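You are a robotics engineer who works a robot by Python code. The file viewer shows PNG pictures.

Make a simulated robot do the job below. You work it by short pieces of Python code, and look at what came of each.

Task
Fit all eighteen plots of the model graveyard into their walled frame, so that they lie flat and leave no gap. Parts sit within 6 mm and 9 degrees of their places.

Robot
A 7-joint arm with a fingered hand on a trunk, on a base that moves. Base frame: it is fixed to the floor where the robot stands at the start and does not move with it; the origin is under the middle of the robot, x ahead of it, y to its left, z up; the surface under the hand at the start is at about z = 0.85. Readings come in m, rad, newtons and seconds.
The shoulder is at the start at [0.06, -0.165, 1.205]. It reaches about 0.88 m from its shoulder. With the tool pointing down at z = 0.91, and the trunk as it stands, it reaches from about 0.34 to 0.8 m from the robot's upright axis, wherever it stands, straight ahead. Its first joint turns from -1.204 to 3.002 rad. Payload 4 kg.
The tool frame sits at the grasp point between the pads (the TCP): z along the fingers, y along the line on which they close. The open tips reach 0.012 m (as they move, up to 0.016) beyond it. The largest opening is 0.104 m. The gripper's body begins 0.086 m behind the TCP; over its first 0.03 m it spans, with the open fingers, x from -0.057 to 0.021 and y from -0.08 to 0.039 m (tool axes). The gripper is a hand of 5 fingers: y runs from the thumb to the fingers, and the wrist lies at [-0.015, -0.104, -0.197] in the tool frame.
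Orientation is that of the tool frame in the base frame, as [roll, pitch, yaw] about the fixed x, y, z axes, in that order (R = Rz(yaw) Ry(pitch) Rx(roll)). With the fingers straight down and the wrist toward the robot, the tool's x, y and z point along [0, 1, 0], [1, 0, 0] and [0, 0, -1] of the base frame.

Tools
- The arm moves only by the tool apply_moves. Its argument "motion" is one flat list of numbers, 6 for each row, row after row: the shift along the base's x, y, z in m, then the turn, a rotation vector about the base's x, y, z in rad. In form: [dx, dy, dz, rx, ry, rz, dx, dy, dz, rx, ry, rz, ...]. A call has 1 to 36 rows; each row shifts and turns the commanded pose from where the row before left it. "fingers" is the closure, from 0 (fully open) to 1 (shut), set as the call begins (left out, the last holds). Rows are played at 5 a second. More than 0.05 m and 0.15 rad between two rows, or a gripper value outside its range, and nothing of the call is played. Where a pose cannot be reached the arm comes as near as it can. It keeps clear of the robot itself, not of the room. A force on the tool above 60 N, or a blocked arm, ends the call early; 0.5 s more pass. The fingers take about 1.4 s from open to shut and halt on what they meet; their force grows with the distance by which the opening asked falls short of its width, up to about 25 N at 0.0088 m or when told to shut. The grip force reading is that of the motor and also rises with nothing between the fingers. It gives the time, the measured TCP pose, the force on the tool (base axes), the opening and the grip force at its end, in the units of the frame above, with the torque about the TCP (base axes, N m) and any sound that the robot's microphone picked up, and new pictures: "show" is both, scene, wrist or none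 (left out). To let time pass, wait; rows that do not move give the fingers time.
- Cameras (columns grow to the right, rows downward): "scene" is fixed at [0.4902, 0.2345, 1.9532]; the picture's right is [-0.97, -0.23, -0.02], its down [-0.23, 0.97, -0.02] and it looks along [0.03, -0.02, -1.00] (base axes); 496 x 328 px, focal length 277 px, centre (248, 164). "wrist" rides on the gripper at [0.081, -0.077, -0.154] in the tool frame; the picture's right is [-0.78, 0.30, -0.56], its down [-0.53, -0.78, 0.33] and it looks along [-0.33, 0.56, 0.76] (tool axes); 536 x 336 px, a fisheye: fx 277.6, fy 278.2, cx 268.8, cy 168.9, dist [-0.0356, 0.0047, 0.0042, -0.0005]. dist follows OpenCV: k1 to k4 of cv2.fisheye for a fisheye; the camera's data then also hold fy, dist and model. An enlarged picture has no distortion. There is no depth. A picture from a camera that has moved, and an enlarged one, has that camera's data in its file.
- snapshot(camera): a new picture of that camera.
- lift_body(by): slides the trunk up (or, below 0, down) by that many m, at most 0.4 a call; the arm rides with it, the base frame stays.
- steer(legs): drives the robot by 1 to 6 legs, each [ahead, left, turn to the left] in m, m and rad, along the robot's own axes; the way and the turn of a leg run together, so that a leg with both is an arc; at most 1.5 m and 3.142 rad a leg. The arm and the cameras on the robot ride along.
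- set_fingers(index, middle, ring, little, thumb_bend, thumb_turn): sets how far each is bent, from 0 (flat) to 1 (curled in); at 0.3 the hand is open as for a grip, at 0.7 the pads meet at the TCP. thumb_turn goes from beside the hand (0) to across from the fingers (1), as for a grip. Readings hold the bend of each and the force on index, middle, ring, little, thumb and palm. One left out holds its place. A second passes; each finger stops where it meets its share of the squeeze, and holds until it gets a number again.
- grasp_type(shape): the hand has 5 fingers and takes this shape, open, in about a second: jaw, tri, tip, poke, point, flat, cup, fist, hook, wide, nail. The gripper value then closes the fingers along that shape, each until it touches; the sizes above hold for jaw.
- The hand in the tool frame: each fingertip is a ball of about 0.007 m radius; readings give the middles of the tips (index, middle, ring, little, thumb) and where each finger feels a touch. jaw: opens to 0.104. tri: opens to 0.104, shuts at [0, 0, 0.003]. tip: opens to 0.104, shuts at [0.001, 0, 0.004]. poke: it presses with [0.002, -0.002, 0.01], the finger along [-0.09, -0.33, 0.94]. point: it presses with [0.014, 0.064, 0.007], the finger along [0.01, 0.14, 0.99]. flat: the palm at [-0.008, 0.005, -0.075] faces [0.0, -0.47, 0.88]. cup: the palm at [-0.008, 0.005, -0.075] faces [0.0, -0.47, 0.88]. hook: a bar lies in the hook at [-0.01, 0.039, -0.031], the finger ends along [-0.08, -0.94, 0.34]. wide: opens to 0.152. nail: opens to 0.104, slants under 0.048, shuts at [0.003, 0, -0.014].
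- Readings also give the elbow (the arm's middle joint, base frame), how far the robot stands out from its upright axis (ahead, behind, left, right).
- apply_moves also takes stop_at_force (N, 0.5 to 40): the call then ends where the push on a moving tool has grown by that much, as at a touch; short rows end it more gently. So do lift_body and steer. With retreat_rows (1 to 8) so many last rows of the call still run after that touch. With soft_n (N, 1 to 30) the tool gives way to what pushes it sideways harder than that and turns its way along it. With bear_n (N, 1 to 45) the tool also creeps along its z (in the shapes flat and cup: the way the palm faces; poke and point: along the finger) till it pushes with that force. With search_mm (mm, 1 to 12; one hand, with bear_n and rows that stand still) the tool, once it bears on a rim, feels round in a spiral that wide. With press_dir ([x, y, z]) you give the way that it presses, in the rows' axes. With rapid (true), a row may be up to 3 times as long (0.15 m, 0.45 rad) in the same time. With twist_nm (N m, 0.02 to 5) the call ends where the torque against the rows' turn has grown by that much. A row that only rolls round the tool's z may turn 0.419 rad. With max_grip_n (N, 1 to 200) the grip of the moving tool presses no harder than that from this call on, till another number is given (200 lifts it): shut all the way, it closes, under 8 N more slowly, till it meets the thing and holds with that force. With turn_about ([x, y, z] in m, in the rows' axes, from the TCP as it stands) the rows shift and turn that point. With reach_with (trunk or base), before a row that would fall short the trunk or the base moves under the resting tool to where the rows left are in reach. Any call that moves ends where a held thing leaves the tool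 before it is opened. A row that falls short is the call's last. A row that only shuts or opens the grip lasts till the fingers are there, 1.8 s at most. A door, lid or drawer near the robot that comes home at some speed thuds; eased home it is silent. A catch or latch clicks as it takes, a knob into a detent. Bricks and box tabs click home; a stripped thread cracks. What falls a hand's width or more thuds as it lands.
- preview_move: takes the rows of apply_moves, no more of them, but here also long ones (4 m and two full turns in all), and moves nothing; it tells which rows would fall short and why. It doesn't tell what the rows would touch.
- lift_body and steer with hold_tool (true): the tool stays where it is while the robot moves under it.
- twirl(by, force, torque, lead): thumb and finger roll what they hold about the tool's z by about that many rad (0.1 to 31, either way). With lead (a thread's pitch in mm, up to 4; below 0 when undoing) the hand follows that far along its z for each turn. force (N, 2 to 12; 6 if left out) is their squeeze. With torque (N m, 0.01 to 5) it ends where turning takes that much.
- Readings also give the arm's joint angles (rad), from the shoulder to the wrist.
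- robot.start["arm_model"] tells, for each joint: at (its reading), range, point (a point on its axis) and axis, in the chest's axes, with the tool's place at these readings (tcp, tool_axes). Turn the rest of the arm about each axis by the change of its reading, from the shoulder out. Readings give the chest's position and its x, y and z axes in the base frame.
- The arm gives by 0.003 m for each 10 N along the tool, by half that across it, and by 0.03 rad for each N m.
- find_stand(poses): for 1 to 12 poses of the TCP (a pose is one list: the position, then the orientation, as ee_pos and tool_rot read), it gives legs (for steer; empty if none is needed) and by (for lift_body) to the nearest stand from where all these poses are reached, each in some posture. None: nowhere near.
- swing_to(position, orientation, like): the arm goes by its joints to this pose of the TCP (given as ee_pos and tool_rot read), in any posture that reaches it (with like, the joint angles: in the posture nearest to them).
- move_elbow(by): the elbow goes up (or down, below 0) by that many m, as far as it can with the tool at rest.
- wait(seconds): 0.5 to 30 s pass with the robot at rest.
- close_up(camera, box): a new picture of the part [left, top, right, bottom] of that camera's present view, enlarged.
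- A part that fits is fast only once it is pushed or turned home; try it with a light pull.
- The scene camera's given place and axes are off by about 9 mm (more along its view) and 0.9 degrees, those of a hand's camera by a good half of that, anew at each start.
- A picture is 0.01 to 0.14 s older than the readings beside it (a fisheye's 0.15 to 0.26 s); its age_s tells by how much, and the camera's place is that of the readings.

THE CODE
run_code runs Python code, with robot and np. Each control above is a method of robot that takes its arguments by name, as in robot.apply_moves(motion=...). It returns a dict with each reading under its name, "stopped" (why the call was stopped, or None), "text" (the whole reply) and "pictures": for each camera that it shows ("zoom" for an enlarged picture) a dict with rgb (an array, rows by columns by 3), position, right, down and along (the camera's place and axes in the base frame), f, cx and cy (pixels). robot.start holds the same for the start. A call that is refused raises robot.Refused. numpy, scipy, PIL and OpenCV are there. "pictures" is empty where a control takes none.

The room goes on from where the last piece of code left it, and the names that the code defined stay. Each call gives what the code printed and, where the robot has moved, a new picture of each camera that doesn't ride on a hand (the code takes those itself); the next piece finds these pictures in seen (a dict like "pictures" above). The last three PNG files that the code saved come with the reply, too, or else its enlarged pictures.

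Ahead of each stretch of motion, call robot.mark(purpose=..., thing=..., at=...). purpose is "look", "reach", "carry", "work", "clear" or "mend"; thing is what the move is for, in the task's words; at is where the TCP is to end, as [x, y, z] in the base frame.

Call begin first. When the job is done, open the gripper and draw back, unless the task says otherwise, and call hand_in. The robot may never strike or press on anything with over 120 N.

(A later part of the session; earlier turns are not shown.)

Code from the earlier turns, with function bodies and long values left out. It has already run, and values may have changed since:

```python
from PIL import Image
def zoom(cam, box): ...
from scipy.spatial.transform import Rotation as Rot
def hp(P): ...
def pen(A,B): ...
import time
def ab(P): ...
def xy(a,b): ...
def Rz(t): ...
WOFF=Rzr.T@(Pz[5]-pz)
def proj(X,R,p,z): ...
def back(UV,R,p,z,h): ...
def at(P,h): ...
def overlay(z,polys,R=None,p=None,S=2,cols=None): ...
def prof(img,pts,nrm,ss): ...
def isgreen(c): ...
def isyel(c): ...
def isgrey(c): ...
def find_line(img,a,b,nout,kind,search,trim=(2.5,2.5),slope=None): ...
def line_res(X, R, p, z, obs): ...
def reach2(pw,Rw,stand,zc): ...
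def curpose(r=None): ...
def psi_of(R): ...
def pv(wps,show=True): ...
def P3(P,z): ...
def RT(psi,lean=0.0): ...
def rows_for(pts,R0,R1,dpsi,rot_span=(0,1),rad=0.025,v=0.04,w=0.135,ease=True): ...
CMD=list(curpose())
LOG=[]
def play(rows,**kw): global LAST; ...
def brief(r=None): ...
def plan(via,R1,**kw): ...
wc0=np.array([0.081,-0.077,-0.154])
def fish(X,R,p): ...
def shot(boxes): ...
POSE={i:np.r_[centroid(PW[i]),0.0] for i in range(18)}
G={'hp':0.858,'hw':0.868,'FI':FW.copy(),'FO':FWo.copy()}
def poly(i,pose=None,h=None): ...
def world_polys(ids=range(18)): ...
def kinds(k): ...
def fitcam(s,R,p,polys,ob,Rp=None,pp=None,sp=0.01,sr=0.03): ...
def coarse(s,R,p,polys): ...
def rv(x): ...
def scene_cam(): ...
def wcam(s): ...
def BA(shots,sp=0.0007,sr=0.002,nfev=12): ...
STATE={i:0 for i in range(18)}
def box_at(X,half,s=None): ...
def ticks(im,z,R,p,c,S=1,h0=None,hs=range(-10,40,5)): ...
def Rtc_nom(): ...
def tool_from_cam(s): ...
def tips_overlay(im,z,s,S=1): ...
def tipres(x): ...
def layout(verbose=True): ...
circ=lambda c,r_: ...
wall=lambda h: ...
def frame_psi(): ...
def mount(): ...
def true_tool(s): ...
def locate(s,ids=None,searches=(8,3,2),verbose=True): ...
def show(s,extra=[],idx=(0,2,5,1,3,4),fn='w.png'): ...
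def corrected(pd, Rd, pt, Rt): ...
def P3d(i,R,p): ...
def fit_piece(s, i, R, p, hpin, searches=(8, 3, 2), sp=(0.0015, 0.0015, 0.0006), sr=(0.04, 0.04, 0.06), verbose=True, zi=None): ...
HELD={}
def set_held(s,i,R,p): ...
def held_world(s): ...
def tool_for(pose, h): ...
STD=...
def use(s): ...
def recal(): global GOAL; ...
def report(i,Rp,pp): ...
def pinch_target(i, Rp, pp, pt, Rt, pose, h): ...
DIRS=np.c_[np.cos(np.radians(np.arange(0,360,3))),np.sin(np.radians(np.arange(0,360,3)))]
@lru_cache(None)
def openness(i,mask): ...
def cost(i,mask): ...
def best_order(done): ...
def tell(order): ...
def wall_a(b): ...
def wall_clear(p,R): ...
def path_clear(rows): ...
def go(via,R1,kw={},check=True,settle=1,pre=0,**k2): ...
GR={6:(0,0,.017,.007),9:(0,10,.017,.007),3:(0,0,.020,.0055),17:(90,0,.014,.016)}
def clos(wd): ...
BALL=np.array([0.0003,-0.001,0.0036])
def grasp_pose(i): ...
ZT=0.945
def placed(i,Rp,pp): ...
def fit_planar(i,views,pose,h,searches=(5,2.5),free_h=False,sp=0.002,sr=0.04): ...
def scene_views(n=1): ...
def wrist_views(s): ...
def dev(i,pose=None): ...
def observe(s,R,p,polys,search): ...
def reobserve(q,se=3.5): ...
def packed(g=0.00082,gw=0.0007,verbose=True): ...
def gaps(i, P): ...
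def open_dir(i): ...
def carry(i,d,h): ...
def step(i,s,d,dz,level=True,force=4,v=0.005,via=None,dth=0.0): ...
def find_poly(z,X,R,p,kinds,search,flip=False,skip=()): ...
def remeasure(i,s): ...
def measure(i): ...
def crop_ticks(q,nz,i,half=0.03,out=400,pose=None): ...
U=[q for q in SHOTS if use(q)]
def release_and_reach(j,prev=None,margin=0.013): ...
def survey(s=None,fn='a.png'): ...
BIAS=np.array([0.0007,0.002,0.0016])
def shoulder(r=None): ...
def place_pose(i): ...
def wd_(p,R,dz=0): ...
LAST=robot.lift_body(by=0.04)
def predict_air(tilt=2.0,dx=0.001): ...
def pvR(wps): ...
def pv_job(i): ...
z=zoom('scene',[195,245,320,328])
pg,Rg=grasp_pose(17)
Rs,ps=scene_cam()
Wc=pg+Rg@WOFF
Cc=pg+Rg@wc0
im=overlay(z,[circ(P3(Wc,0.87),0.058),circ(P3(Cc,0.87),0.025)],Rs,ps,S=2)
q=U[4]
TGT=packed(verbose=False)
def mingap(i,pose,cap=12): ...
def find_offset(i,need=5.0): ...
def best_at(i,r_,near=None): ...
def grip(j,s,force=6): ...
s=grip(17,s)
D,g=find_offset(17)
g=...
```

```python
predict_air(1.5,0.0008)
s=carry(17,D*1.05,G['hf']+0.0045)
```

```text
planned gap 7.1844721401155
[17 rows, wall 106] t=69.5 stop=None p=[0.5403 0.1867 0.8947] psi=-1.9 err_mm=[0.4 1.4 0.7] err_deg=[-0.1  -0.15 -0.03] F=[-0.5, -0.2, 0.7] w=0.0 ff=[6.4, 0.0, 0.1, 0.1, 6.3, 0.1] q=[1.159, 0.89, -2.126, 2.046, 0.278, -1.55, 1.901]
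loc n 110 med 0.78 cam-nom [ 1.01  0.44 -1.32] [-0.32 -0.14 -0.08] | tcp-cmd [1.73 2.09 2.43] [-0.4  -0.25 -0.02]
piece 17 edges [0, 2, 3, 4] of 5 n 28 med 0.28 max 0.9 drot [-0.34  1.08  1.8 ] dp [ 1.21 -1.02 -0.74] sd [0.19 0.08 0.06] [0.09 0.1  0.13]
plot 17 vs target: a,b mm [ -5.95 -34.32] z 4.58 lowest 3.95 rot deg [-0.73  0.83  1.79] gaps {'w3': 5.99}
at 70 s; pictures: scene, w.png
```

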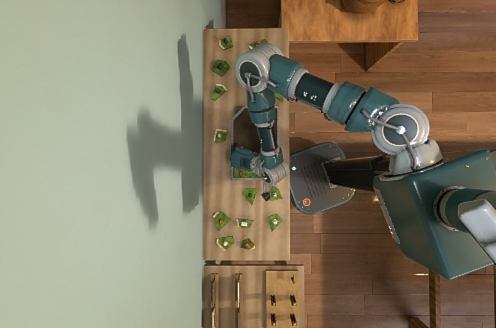

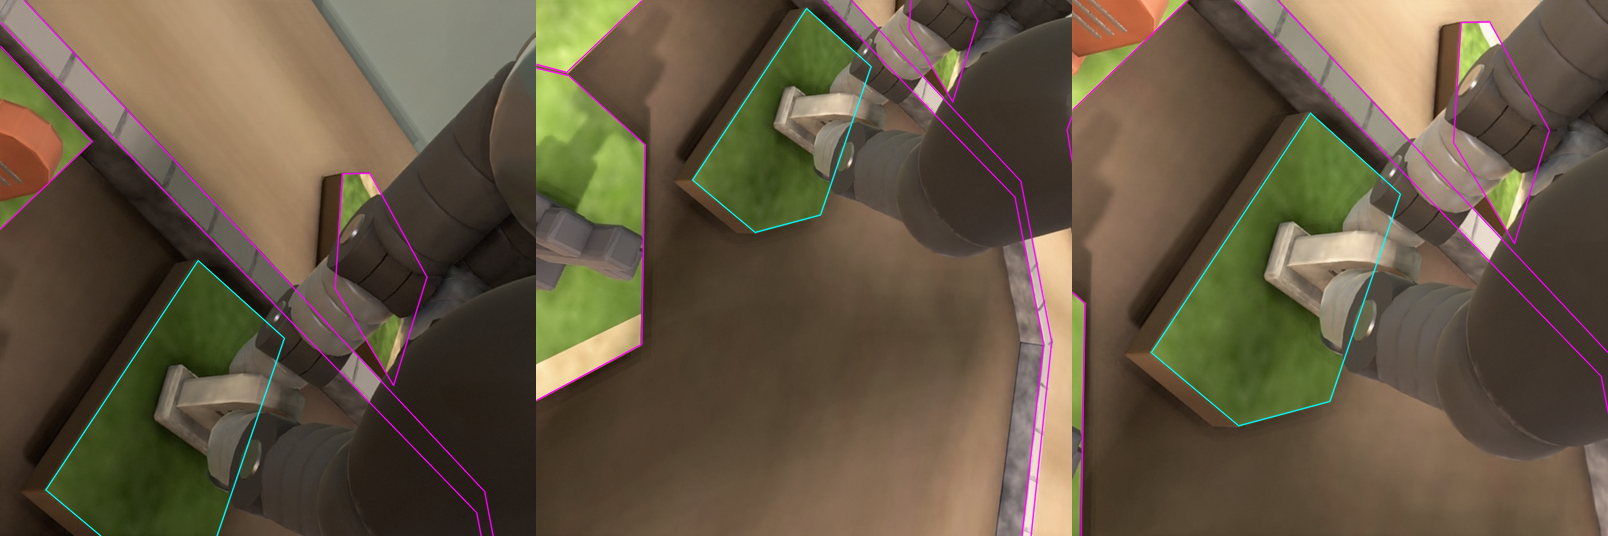

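```python
s=step(17,s,xy(-0.0009,-0.009),0.002,via=np.r_[xy(-0.0012,-0.019),0.0005],v=0.006)
```

```text
[8 rows, wall 102] t=71.3 stop=None p=[0.5391 0.213  0.8931] psi=-3.7 err_mm=[0.3 2.2 1.6] err_deg=[-0.33  0.12 -0.01] F=[0.3, -0.8, 0.2] w=0.0 ff=[6.2, 0.1, 0.0, 0.1, 6.2, 0.0] q=[1.134, 0.817, -2.08, 2.0, 0.316, -1.593, 1.927]
mean F [0.08, -0.06, -0.54]
loc n 112 med 1.04 cam-nom [ 0.31  0.71 -1.14] [ 0.06 -0.12  0.19] | tcp-cmd [1.14 2.47 1.22] [-0.4  -0.01  0.12]
piece 17 edges [0, 2, 3, 4] of 5 n 28 med 0.34 max 2.4 drot [-0.49 -0.31 -0.38] dp [0.04 0.24 0.3 ] sd [0.2  0.08 0.07] [0.09 0.1  0.14]
plot 17 vs target: a,b mm [-1.32 -8.42] z 1.1 lowest 0.87 rot deg [-0.49 -0.08 -0.23] gaps {'w3': 2.31, 3: 0.82}
at 71 s; pictures: scene, w.png
```

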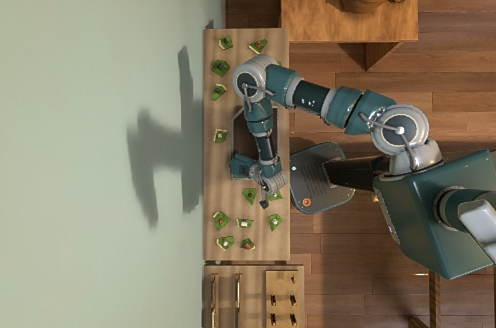

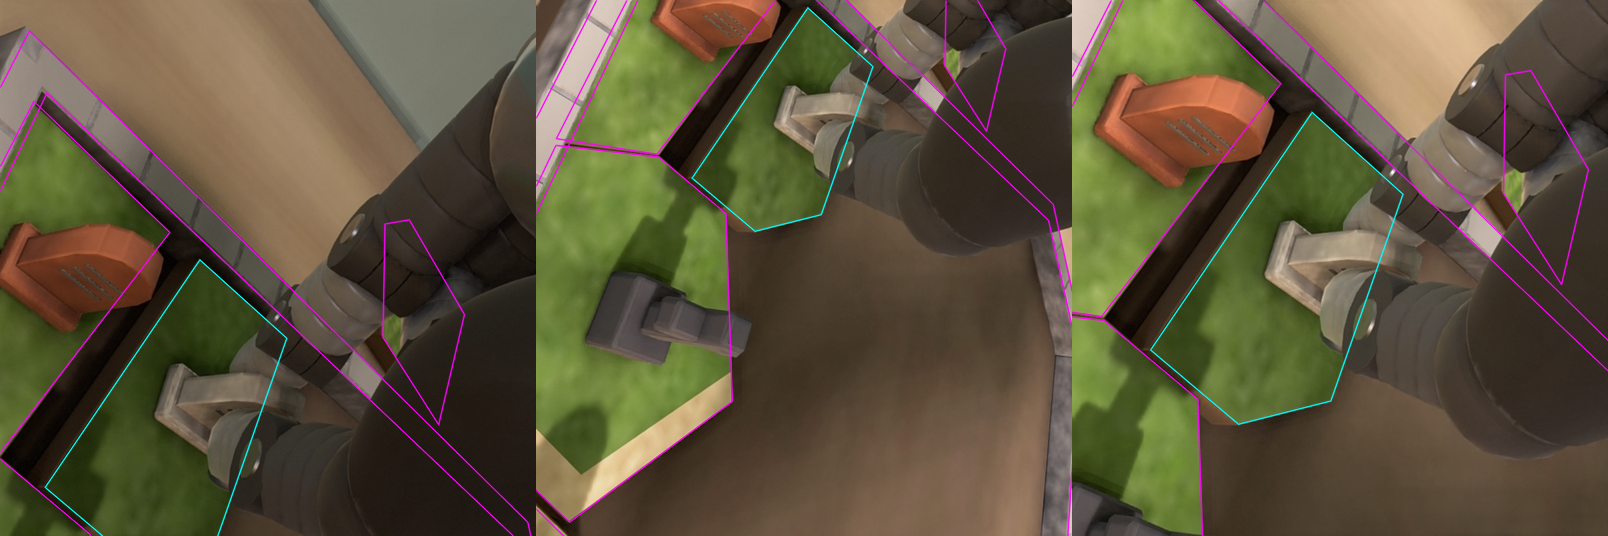

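```python
s=step(17,s,xy(0.0003,0.0005),-0.0003,level=False,v=0.004,via=np.r_[xy(0,-0.003),0.001])
```

```text
[6 rows, wall 100] t=72.7 stop=None p=[0.5401 0.2196 0.8928] psi=-3.1 err_mm=[ 1.7 -0.1  2.7] err_deg=[-0.12  0.26  0.29] F=[-0.2, 0.0, -0.2] w=0.0 ff=[6.1, 0.1, 0.0, 0.0, 6.2, 0.0] q=[1.133, 0.796, -2.07, 1.986, 0.325, -1.593, 1.916]
mean F [0.34, -0.24, -0.33]
loc n 112 med 1.49 cam-nom [-0.76  0.99 -0.61] [-0.23 -0.25  0.11] | tcp-cmd [1.53 2.3  1.98] [-0.48 -0.04  0.32]
piece 17 edges [0, 2, 3, 4] of 5 n 28 med 0.28 max 1.1 drot [ 0.14  0.83 -0.06] dp [ 0.06 -0.06 -0.08] sd [0.19 0.08 0.06] [0.09 0.11 0.14]
plot 17 vs target: a,b mm [0.46 0.09] z 0.38 lowest -0.09 rot deg [-0.43  0.72  0.14] gaps {'w3': 0.4, 3: 1.26, 6: 0.76}
at 73 s; pictures: scene, w.png
```

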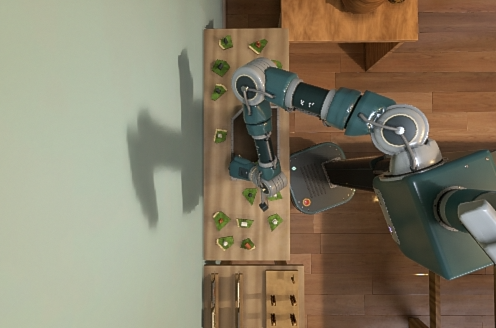

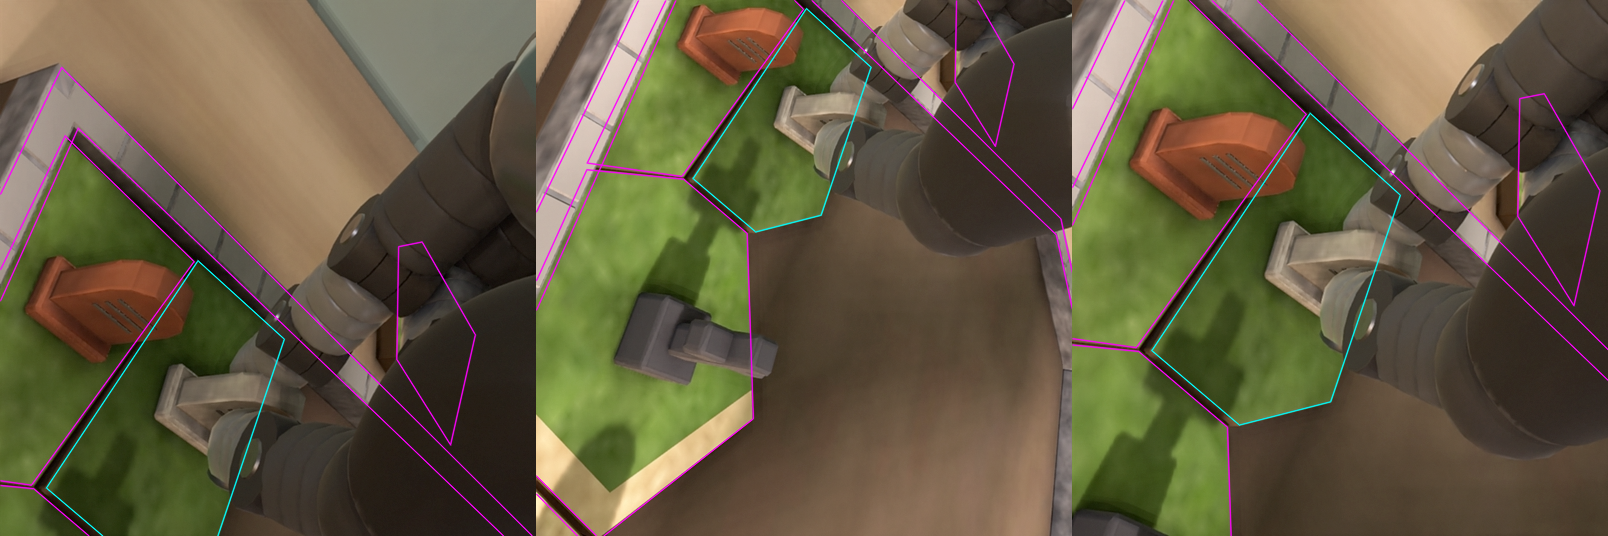

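```python
placed(17,s['Rp'],s['pp'])
def rel_width(i):
    ft=LAST['fingertips'];c=(ft[0][1]+ft[4][1])/2+0.0005
    return GR[i][3]+2*abs(c)+0.007
def release_and_reach(j,prev=None,margin=0.013):
    pg,Rg=grasp_pose(j);pc=pg-BIAS+[0,0,0.002 if GR[j][2]<0.012 else 0];wj=GR[j][3]+margin
    via=[P3(CMD[0],ZT),P3(pc,ZT-0.005),pc]
    rows=plan(via,Rg,rot_span=(0.035,0.04),rad=0.018)
    o=robot.preview_move(motion=[float(x) for x in rows[:36].ravel()])
    if 'every row is in reach' not in o['text']: raise RuntimeError(o['text'])
    if prev is not None:
        robot.mark(purpose='clear',thing=f'plot {prev}',at=[float(x) for x in P3(CMD[0],ZT)])
        wr_=rel_width(prev);play(np.zeros((1,6)),fingers=clos(wr_));print('released at',LAST['width'])
        wj=max(wj,wr_)
    robot.mark(purpose='reach',thing=f'plot {j}',at=[float(x) for x in pg])
    go(via,Rg,rot_span=(0.035,0.04),settle=2,kw=dict(fingers=clos(wj)),rad=0.018,check=False)
    s=shot(STD);pt,Rt=locate(s,[k for k in range(18) if STATE[k]==0 or k!=prev and STATE[k]==1]);e=Rg.T@(pt-pg);print('grasp error in tool axes mm',np.round(e*1000,2))
    return s
GR[15]=(0,0,.0105,.017);print(pv_job(15))
BIAS=np.array([0.0012,0.002,0.002])
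s=release_and_reach(15,17);show(s,idx=(6,3,4));survey()
```

```text
6 rows: every row is in reach
released at 0.0263
[14 rows, wall 39] t=77.4 stop=None p=[0.5284 0.534  0.8765] psi=7.8 err_mm=[-1.4  2.7  3.4] err_deg=[-0.23 -0.05  0.19] F=[0.0, -0.3, -0.2] w=0.0312 ff=[0.0, 0.0, 0.0, 0.0, 0.1, 0.0] q=[1.11, 0.223, -1.843, 1.344, 0.469, -1.178, 1.778]
loc n 48 med 0.49 cam-nom [-0.93 -0.36 -0.9 ] [-0.02 -0.11  0.  ] | tcp-cmd [0.07 3.28 2.52] [-0.3  -0.16  0.21]
grasp error in tool axes mm [ 1.6  -0.6  -2.52]
survey vs target 3:(1.4,3.3,-0.1)? 6:(0.4,1.2,-1.1)? 9:(-1.0,-0.8,-0.4)? 17:(0.5,0.1,0.1)?
at 77 s; pictures: scene, w.png, a.png
```

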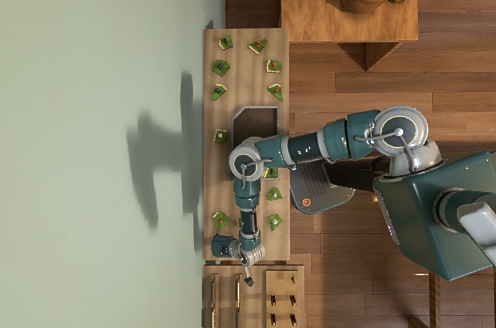

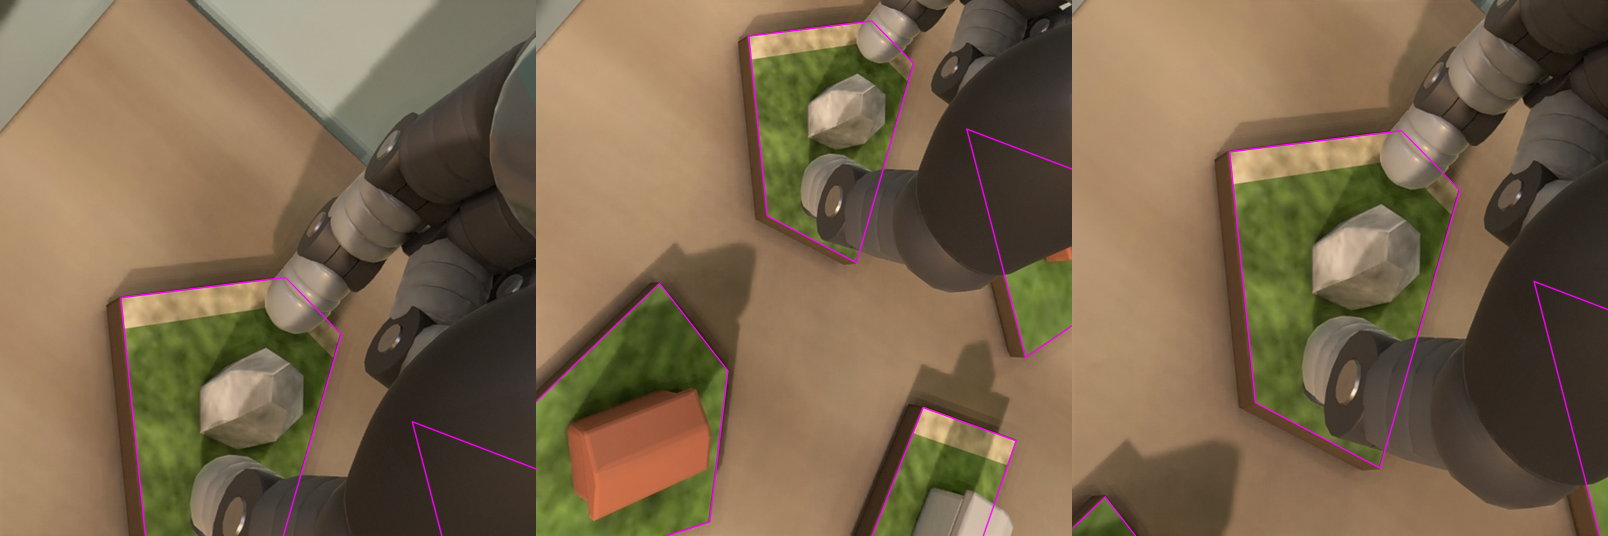

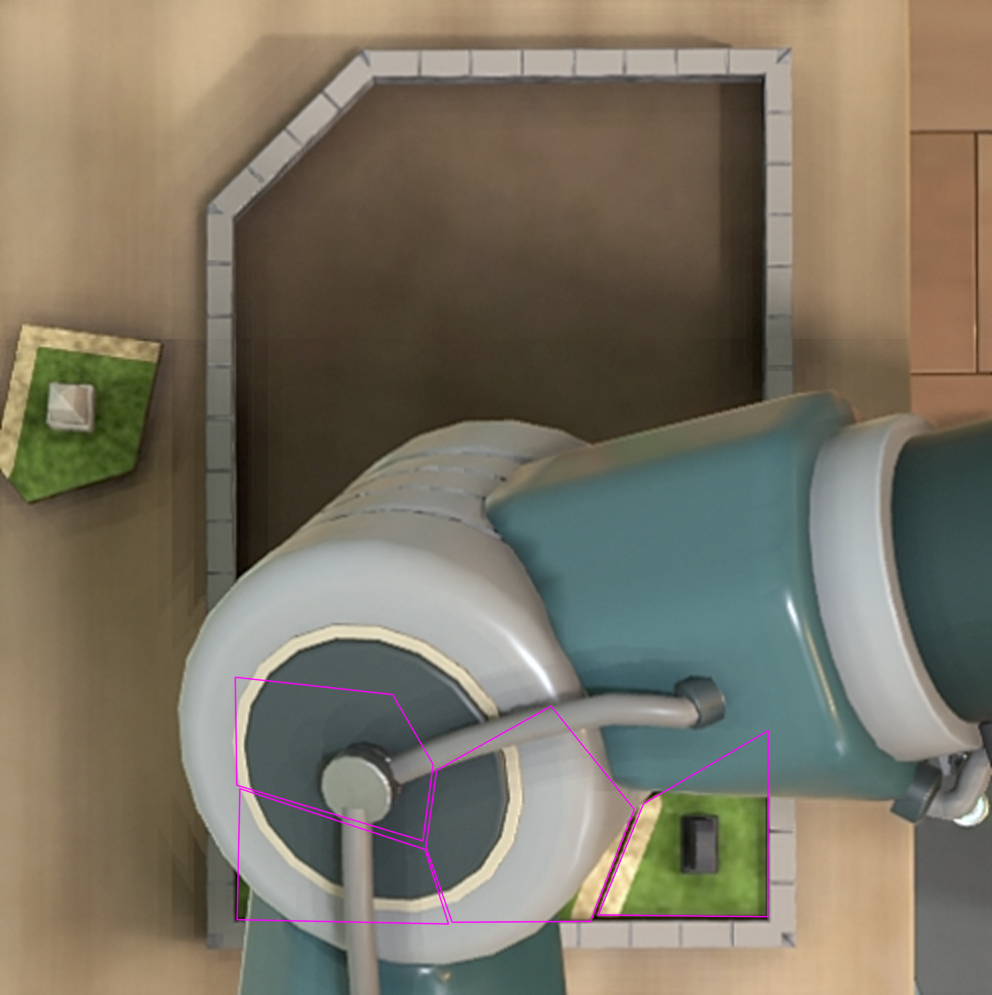

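```python
s['use']=True
s=grip(15,s,force=7)
predict_air(1.0,0.0005)
D,g=find_offset(15,6);print(ab(D),g)
s=carry(15,D,G['hf']+0.0045)
```

```text
t=79.6 stop=None p=[0.5304 0.5315 0.8723] psi=7.7 err_mm=[-0.5  1.5  1.7] err_deg=[-0.19  0.02  0.07] F=[-0.1, -0.1, 0.2] w=0.0144 ff=[5.9, 0.0, 0.0, 0.0, 6.0, 0.1] q=[1.107, 0.227, -1.843, 1.34, 0.466, -1.173, 1.78]
[0.0006, 0.013, 0.0039] [0.0, -0.013, 0.0022] [[0.0005, 0.009, 0.0037], None, None, None, [0.0001, -0.0079, 0.0022]]
loc n 32 med 0.47 cam-nom [ 1.9  -1.04  0.34] [ 0.25 -0.1   0.05] | tcp-cmd [1.24 3.   3.13] [ 0.01 -0.17  0.18]
grasp error mm [-0.68  1.   -0.61]
piece 15 edges [0, 1, 2] of 5 n 18 med 0.5 max 1.5 drot [ 0.09 -0.34  2.33] dp [ 2.46  1.12 -0.18] sd [0.27 0.3  0.19] [0.18 0.12 0.39]
[ 0.0062 -0.0147] 6.259874614162109
planned gap 6.259874614162109
[16 rows, wall 38] t=83.0 stop=None p=[0.4434 0.1641 0.8895] psi=-2.1 err_mm=[-0.9 -0.9  1.4] err_deg=[-0.29  0.1   0.3 ] F=[-0.3, 0.2, -0.1] w=0.0144 ff=[5.6, 0.0, 0.0, 0.0, 5.7, 0.1] q=[0.955, 1.105, -2.171, 2.278, -0.143, -1.391, 2.206]
loc n 188 med 1.49 cam-nom [ 0.98 -0.12 -1.78] [ 0.01 -0.23  0.07] | tcp-cmd [1.33 1.86 1.06] [-0.34 -0.18  0.36]
piece 15 edges [0, 1, 2, 3] of 5 n 26 med 0.4 max 1.7 drot [-0.01  0.65  0.2 ] dp [-0.09 -0.09  0.58] sd [0.1  0.17 0.08] [0.07 0.07 0.15]
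plot 15 vs target: a,b mm [  6.09 -15.04] z 4.14 lowest 3.82 rot deg [-0.35  0.47  0.56] gaps {}
at 83 s; pictures: scene, g.png, w.png
```

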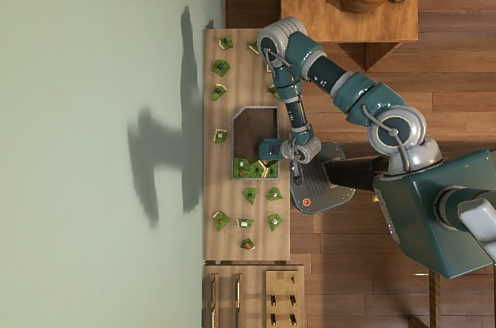

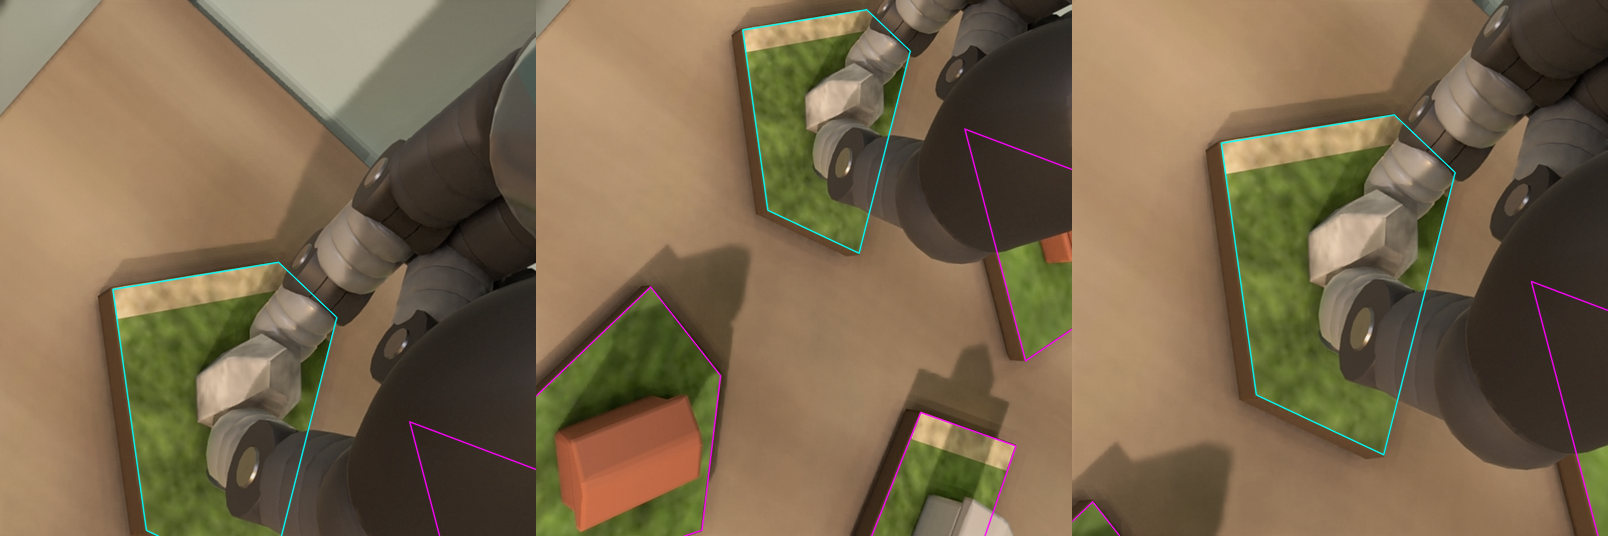

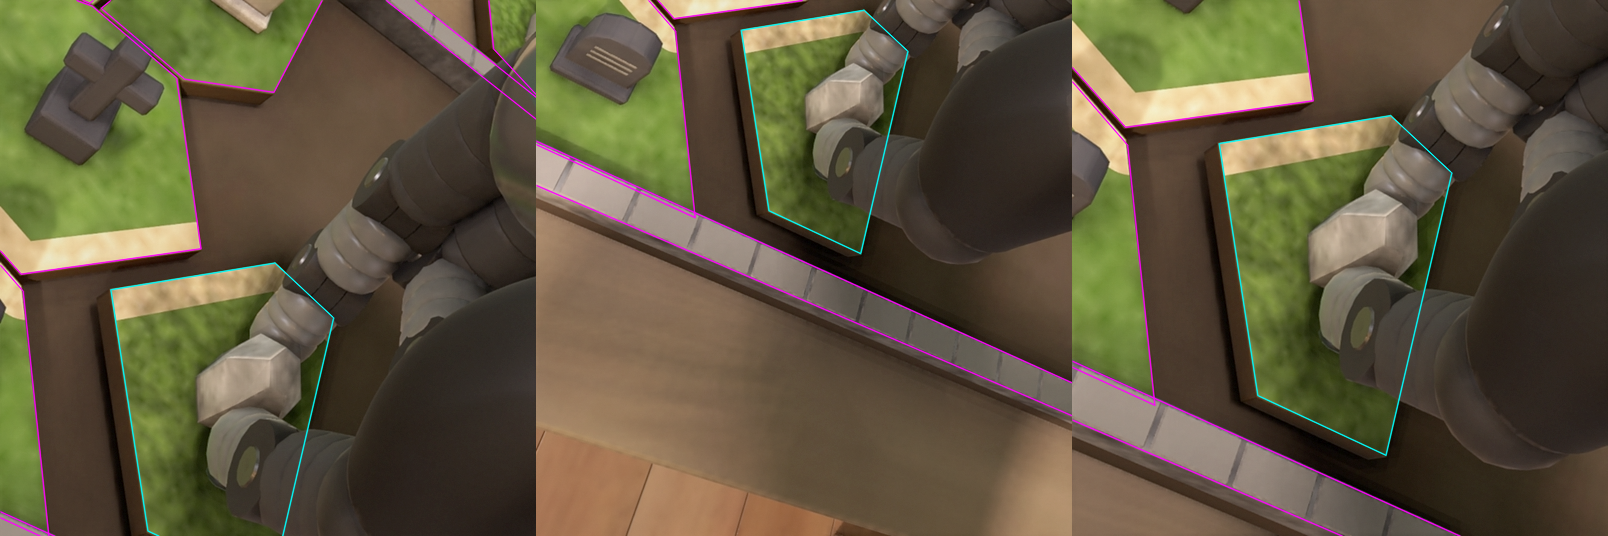

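```python
survey()
_locate=locate
def locate(s,ids=None,searches=(8,3,2),verbose=True):
    ids=[i for i in range(18) if STATE[i]>=0] if ids is None else ids
    _locate(s,ids,searches[:2],verbose=False)
    pl_=[i for i in ids if STATE[i]==1];R0,p0=wcam(s)
    x=np.r_[Rot.from_matrix(s['Re']@R0.T).as_rotvec(),s['pe']-p0,0,np.zeros(3*len(pl_))];WP=dict(s['WP'])
    sig=np.r_[[0.002]*3,[0.0015]*3,0.0002,np.tile([0.0004,0.0004,0.01],len(pl_))]
    def mk(x):
        for n,i in enumerate(pl_): WP[i]=poly(i,POSE[i]+x[7+3*n:10+3*n],G['hf']+x[6])
        return rv(x[:3])@R0,p0+x[3:6]
    for se in (3.5,2):
        R,p=mk(x);ob=observe(s,R,p,WP,se)
        def res(x):
            R,p=mk(x);return np.concatenate([line_res(WP[k],R,p,s['zs'][n],o)*0.7 for n,k,o in ob]+[x/sig])
        for it in range(4):
            f=res(x);J=np.array([(res(x+1e-7*e)-f)/1e-7 for e in np.eye(len(x))]).T
            w=1/np.sqrt(1+(f/2.0)**2);w[-len(x):]=1
            x=x-np.linalg.lstsq(J*w[:,None],f*w,rcond=None)[0]
    R,p=mk(x);f=res(x)[:-len(x)]
    for n,i in enumerate(pl_): POSE[i]=POSE[i]+x[7+3*n:10+3*n]
    s.update(Re=R,pe=p,ob=ob,WP=dict(WP));pt,Rt=true_tool(s)
    if verbose:
        print('loc n',len(f),'med',round(np.median(np.abs(f)),2),'dhf',round(x[6]*1000,2),'cam-nom',np.round((p-p0)*1000,1),np.round(np.degrees(x[:3]),2),'| tcp-cmd',np.round((pt-CMD[0])*1000,1),
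          ' '.join(f'{i}:({d[0]:.1f},{d[1]:.1f},{np.degrees(POSE[i][2]-TGT[i][2]):.1f})' for i in pl_ for d in [ab(POSE[i][:2]-TGT[i][:2])*1000]))
    return pt,Rt
t0=time.time();s=remeasure(15,s);print(time.time()-t0)
u,g=best_at(15,0.004);print(ab(u),g)
s=step(15,s,u,0.0018)
```

```text
survey vs target 3:(0.3,0.8,0.4) 6:(-0.4,1.0,-1.0) 9:(-1.0,-0.9,-0.4) 17:(0.2,-0.4,-0.0)
loc n 186 med 0.32 dhf 0.3 cam-nom [ 1.4 -0.5 -0.7] [ 0.   -0.02  0.05] | tcp-cmd [1.1 1.4 1.8] 3:(0.3,0.6,0.2) 6:(-0.3,0.3,-1.0) 9:(-0.5,-0.5,-0.1) 17:(-0.3,-0.3,-0.1)
piece 15 edges [0, 1, 2, 3] of 5 n 26 med 0.36 max 1.6 drot [-0.    0.03 -0.01] dp [-0.01  0.01  0.03] sd [0.1  0.17 0.08] [0.07 0.06 0.15]
plot 15 vs target: a,b mm [  5.75 -15.38] z 4.87 lowest 4.41 rot deg [-0.36  0.71  0.55] gaps {}
6.171830654144287
[ 0.0016 -0.0037] 2.640471560844959
[6 rows, wall 205] t=84.4 stop=None p=[0.4371 0.177  0.8865] psi=-2.6 err_mm=[-0.3  1.7  1.5] err_deg=[-0.05  0.05  0.45] F=[-0.1, -0.6, 0.1] w=0.0144 ff=[5.7, 0.0, 0.0, 0.0, 5.8, 0.1] q=[0.925, 1.056, -2.155, 2.269, -0.154, -1.44, 2.232]
mean F [0.21, 0.13, -0.4]
loc n 202 med 0.35 dhf 0.27 cam-nom [ 0.6 -0.4  0.4] [-0.03 -0.05  0.03] | tcp-cmd [1.3 2.6 2.1] 3:(0.3,0.6,0.2) 6:(-0.3,0.3,-1.0) 9:(-0.5,-0.6,0.0) 17:(-0.3,-0.3,-0.1)
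piece 15 edges [0, 1, 2, 3] of 5 n 24 med 0.33 max 2.1 drot [ 0.22  0.09 -0.01] dp [-0.27  0.08  0.41] sd [0.13 0.18 0.09] [0.09 0.07 0.17]
plot 15 vs target: a,b mm [ 1.72 -2.34] z 2.51 lowest 2.27 rot deg [0.59 0.1  0.08] gaps {'w1': 2.91, 3: 1.71, 9: 3.36}
at 84 s; pictures: scene, a.png, w.png
```

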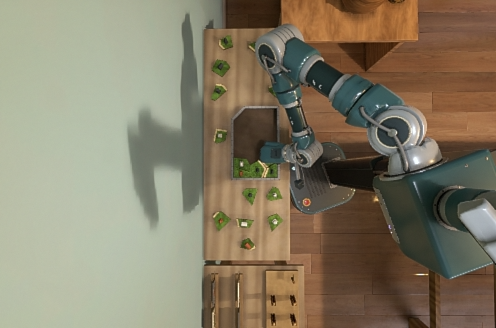

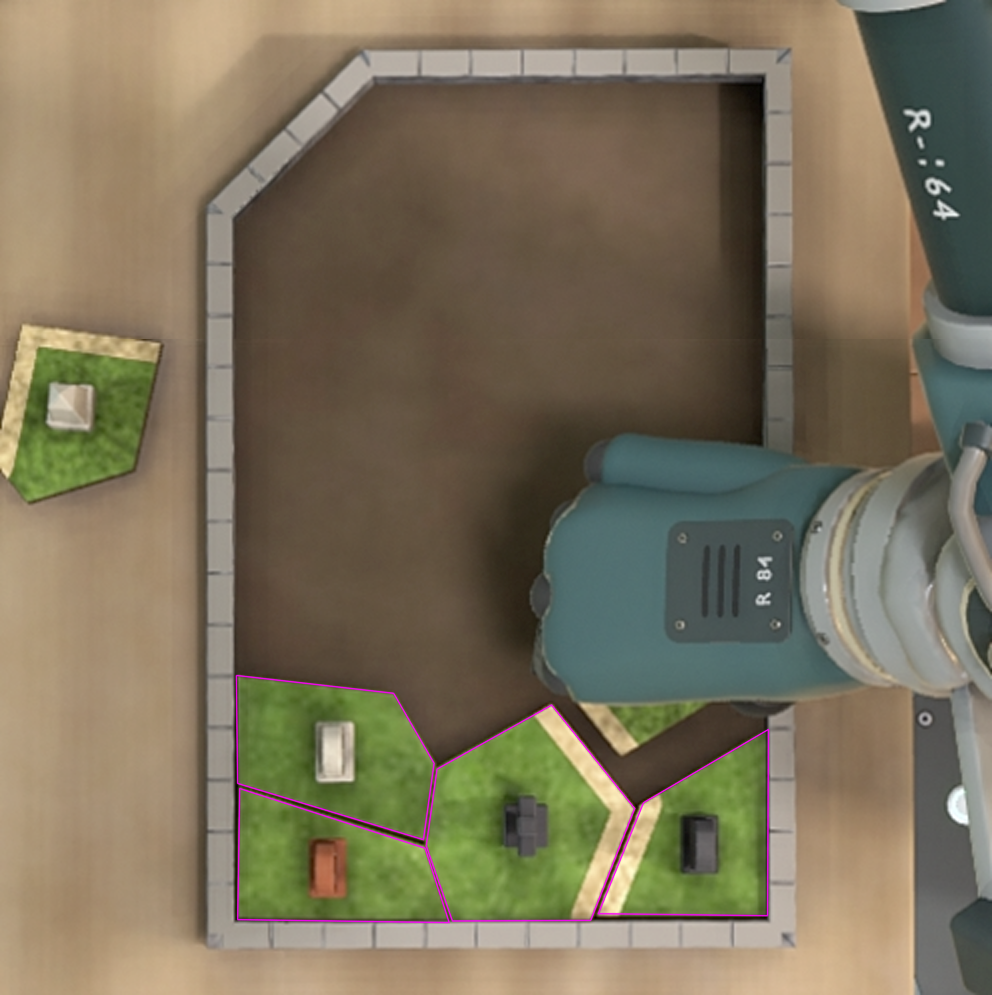

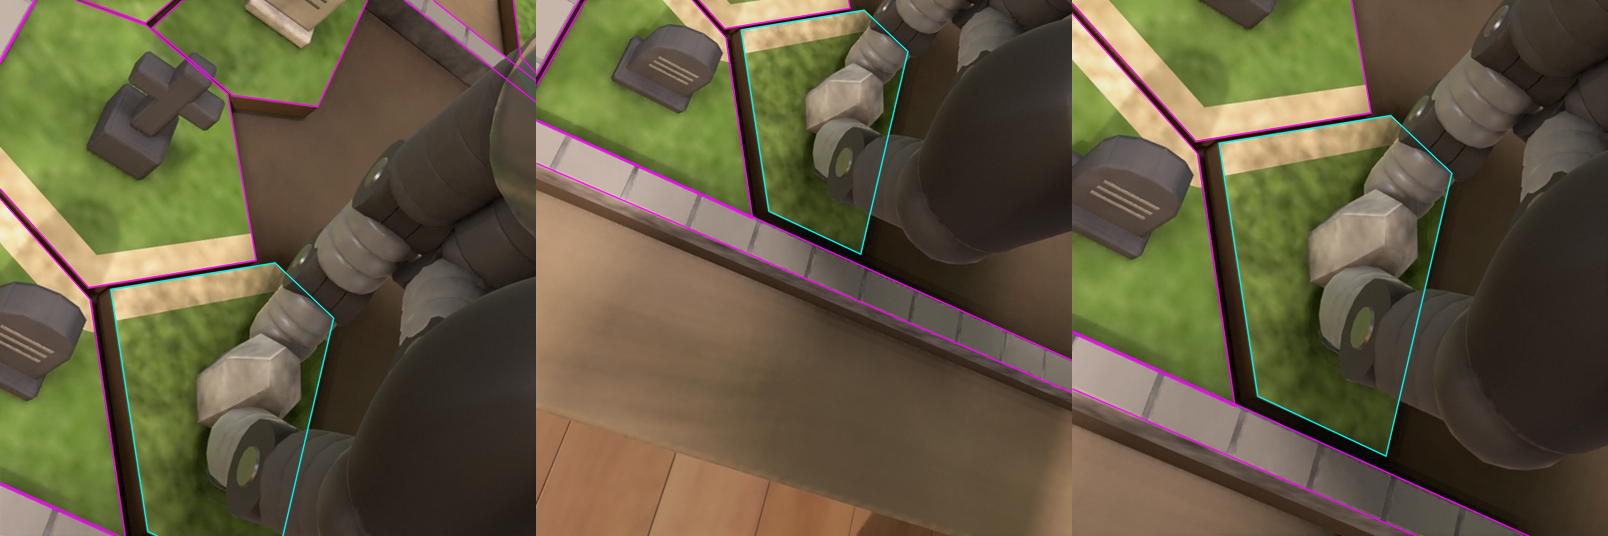

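```python
G['dz']=0.0028;G['hf']=G['hw']-G['dz']
s=step(15,s,xy(-0.0001,0.0004),-0.0005,level=False,v=0.003)
```

```text
[5 rows, wall 210] t=85.8 stop=stopped in row 5: the force on the tool changed by as much as was asked; the commanded pose now lies on the row's line, as far along as the tool got p=[0.4355 0.1795 0.8833] psi=-2.6 err_mm=[0. 0. 0.] err_deg=[0. 0. 0.] F=[-0.3, -0.8, 2.3] w=0.0148 ff=[6.4, 0.0, 0.1, 0.0, 6.2, 0.0] q=[0.916, 1.042, -2.15, 2.264, -0.15, -1.449, 2.236]
mean F [0.49, -1.34, 2.87]
loc n 198 med 0.33 dhf -0.05 cam-nom [ 0.2  0.7 -0.7] [-0.02 -0.11 -0.01] | tcp-cmd [1.3 0.6 1.9] 3:(0.2,0.6,0.2) 6:(-0.3,0.3,-1.0) 9:(-0.5,-0.6,0.0) 17:(-0.3,-0.3,-0.1)
piece 15 edges [0, 1, 2, 3] of 5 n 24 med 0.3 max 2.0 drot [-0.47 -0.02  0.37] dp [ 0.41 -0.32  0.1 ] sd [0.12 0.16 0.08] [0.07 0.06 0.13]
plot 15 vs target: a,b mm [ 0.73 -0.28] z 0.33 lowest 0.27 rot deg [0.08 0.07 0.4 ] gaps {'w1': 2.03, 3: 1.18, 9: 0.97}
at 86 s; pictures: scene, w.png
```

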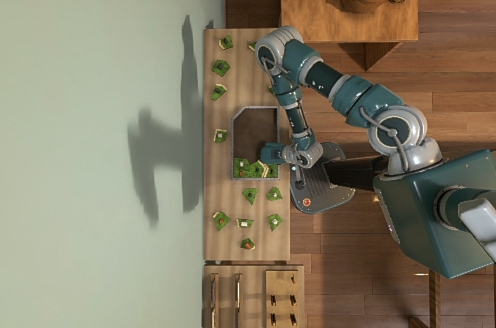

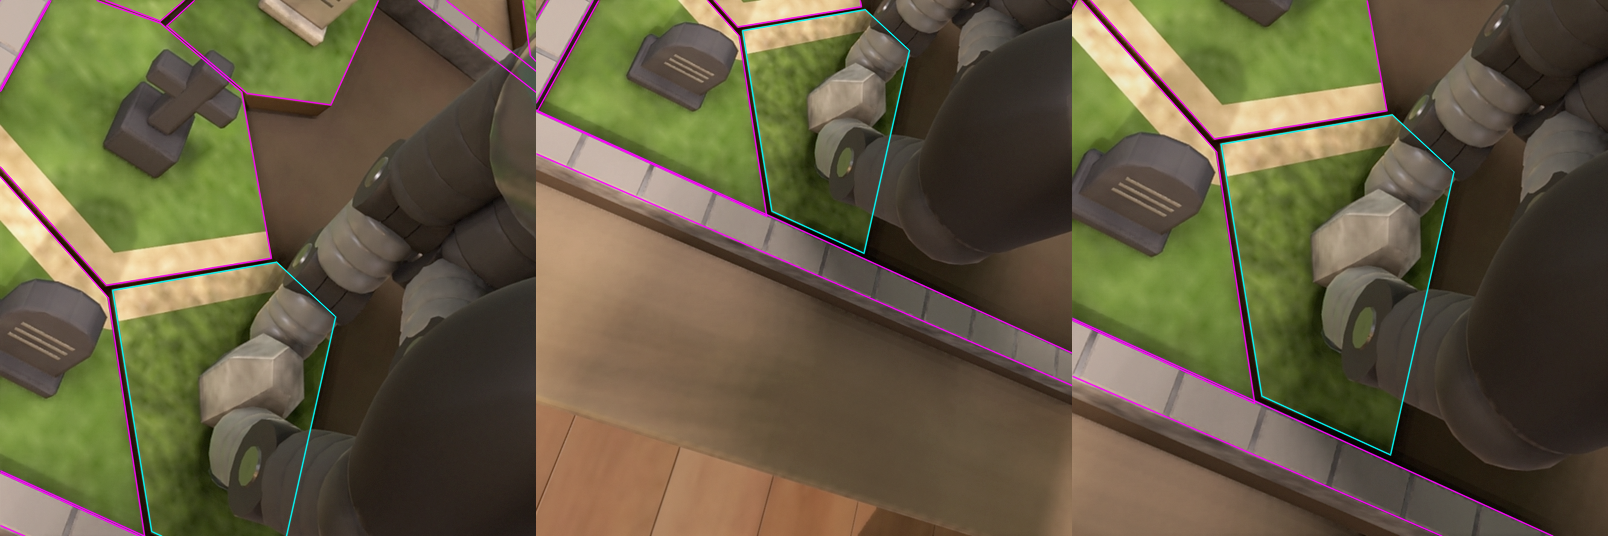

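```python
import re
def play(rows,**kw):
    global LAST
    rows=np.array(rows).reshape(-1,6)
    r=robot.apply_moves(motion=[float(x) for x in rows.ravel()],**kw);LAST=r;LOG.append(r)
    n=len(rows);frac=np.ones(n)
    if r['stopped'] is not None:
        m=re.search(r'row (\d+)',r['stopped']);k=int(m.group(1))-1 if m else 0
        frac[k+1:]=0;frac[k]=0.5
        if np.abs(rows[k:]).max()>0: frac[max(k-1,0):]*=0.7
    for x,f_ in zip(rows,frac): CMD[0]=CMD[0]+x[:3]*f_;CMD[1]=rv(x[3:]*f_)@CMD[1]
    return r
placed(15,s['Rp'],s['pp'])
CMD[0]=CMD[0]-np.array([-0.0002,0.0015,0.002])
s=release_and_reach(16,15);show(s,idx=(6,3,4));survey()
```

```text
released at 0.0269
[15 rows, wall 135] t=91.1 stop=None p=[0.442  0.5185 0.8744] psi=-46.1 err_mm=[ 0.5 -0.7  1.3] err_deg=[ 0.08 -0.09  0.15] F=[-0.4, 0.2, 0.5] w=0.0369 ff=[0.0, 0.0, 0.1, 0.1, 0.0, 0.1] q=[0.899, -0.045, -1.58, 1.155, 0.515, -1.834, 2.431]
loc n 46 med 0.26 dhf 0.0 cam-nom [0.3 1.7 1.8] [-0.06 -0.09  0.02] | tcp-cmd [2.7 1.2 2.9] 3:(0.2,0.6,0.2) 6:(-0.3,0.3,-1.0) 9:(-0.5,-0.6,0.0) 17:(-0.3,-0.3,-0.1)
grasp error in tool axes mm [ 0.14  1.68 -2.86]
survey vs target 3:(0.3,0.7,0.7) 6:(-0.5,1.0,-1.0) 9:(-0.7,-1.0,-0.8)? 15:(1.1,-0.5,0.3) 17:(0.5,-0.5,0.4)
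at 91 s; pictures: scene, w.png, a.png
```

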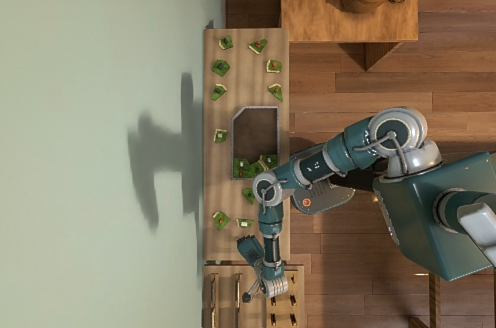

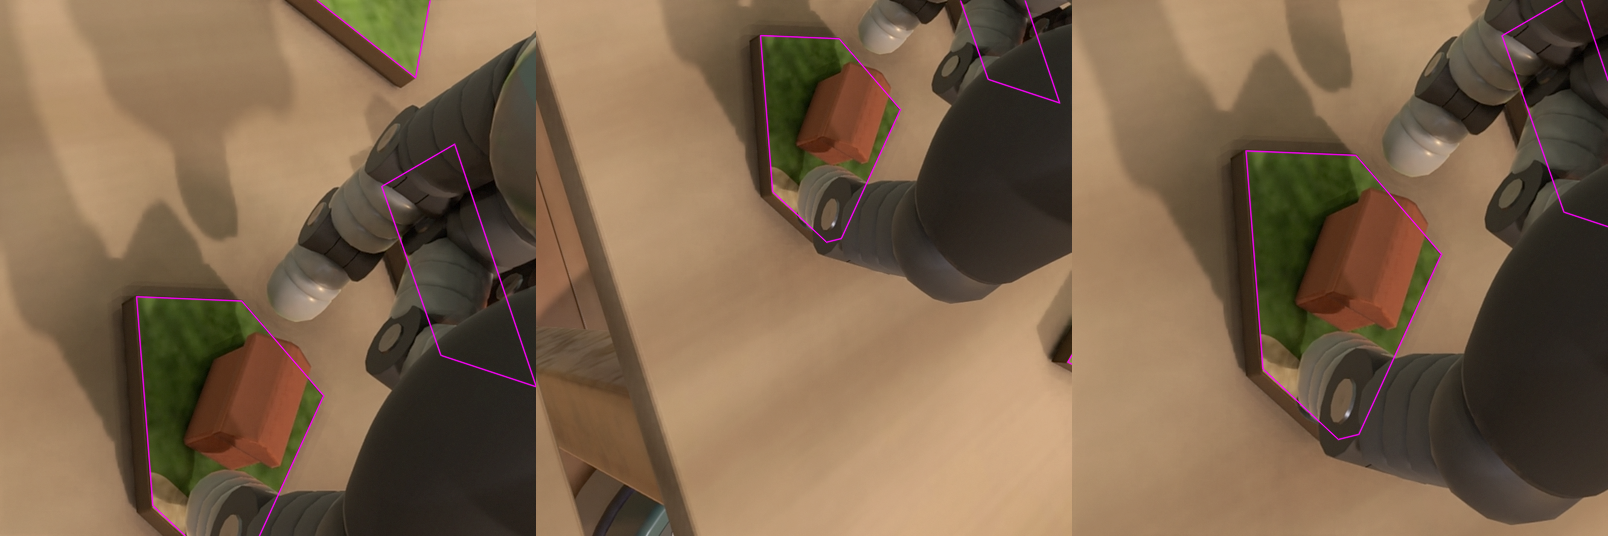

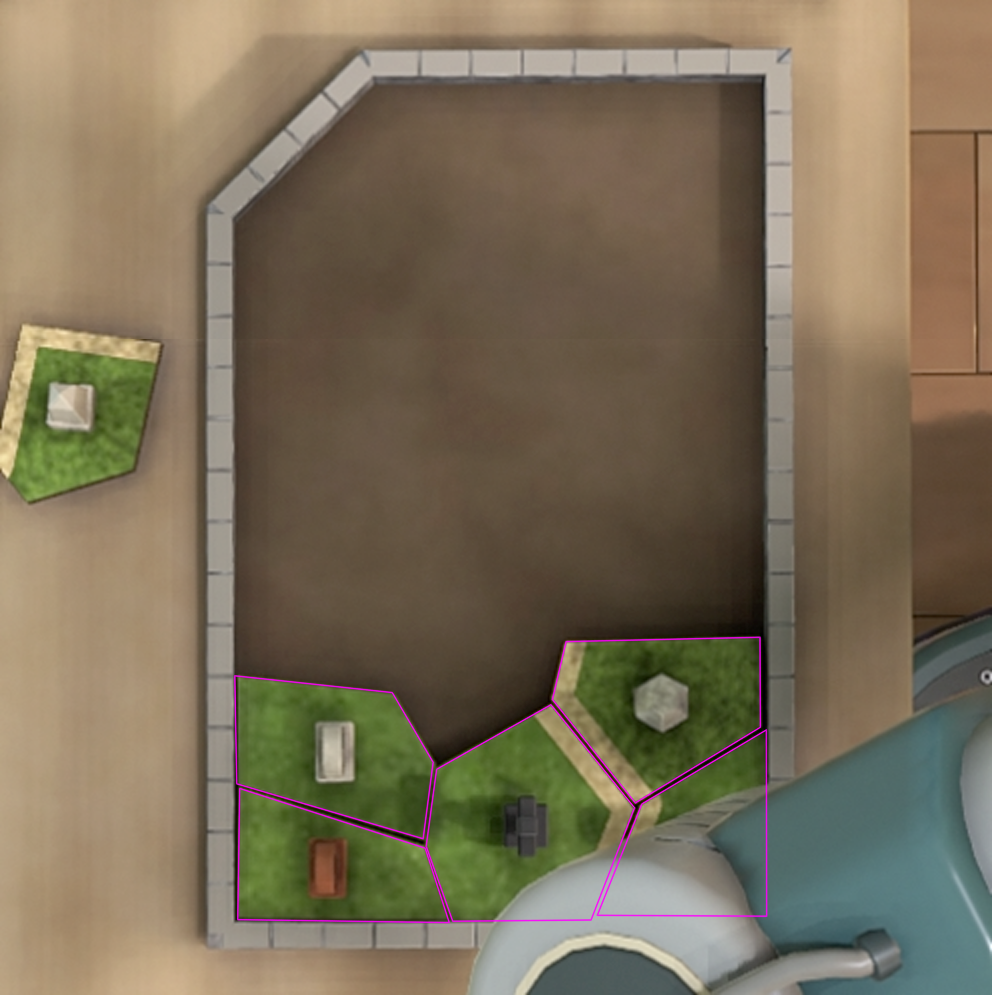

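```python
s=grip(16,s,force=7)
predict_air(0.7,0.0003)
D,g=find_offset(16,5.5);print(ab(D),g)
s=carry(16,D,G['hf']+0.0045)
```

```text
t=93.3 stop=None p=[0.4393 0.5206 0.8723] psi=-46.1 err_mm=[-0.7  0.6  2. ] err_deg=[ 0.03 -0.06  0.15] F=[-0.4, -0.1, -0.6] w=0.017 ff=[6.5, 0.0, 0.0, 0.0, 6.4, 0.1] q=[0.894, -0.054, -1.581, 1.141, 0.511, -1.827, 2.433]
[0.0012, 0.0129, 0.0031] [0.0002, -0.0176, 0.0027] [[0.0005, 0.0093, 0.0026], None, None, None, [0.0003, -0.012, 0.0005]]
loc n 16 med 0.2 dhf 0.0 cam-nom [0.8 1.  0.3] [-0.03 -0.08  0.03] | tcp-cmd [2.2 0.7 2.3] 
grasp error mm [-0.7  -0.14  0.54]
piece 16 edges [0, 3, 4, 5] of 6 n 30 med 0.53 max 3.9 drot [ 0.46 -0.28  1.5 ] dp [-0.69  0.49  0.78] sd [0.24 0.33 0.18] [0.18 0.22 0.38]
[ 0.003  -0.0157] 6.129965345215926
planned gap 6.129965345215926
[15 rows, wall 136] t=97.3 stop=None p=[0.5038 0.1713 0.891 ] psi=-1.4 err_mm=[0.  2.2 4.6] err_deg=[ 0.12 -0.06  0.27] F=[-0.3, 0.0, -0.6] w=0.0159 ff=[6.5, 0.0, 0.0, 0.0, 6.2, 0.0] q=[0.939, 1.183, -1.993, 2.182, -0.047, -1.211, 2.056]
loc n 244 med 0.44 dhf -0.17 cam-nom [ 0.   0.1 -0.2] [ 0.   -0.04  0.02] | tcp-cmd [1.2 2.3 5.3] 3:(0.1,0.7,0.2) 6:(-0.6,0.4,-0.9) 9:(-0.7,-0.5,0.0) 15:(0.7,-0.3,0.3) 17:(-0.5,-0.1,-0.1)
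piece 16 edges [0, 3, 4, 5] of 6 n 30 med 0.67 max 3.4 drot [ 0.51 -0.14 -0.86] dp [-0.43 -0.14  0.47] sd [0.37 0.18 0.18] [0.29 0.07 0.39]
plot 16 vs target: a,b mm [  2.78 -15.33] z 8.24 lowest 7.81 rot deg [ 0.73 -0.41 -0.66] gaps {17: 5.27}
at 97 s; pictures: scene, g.png, w.png
```

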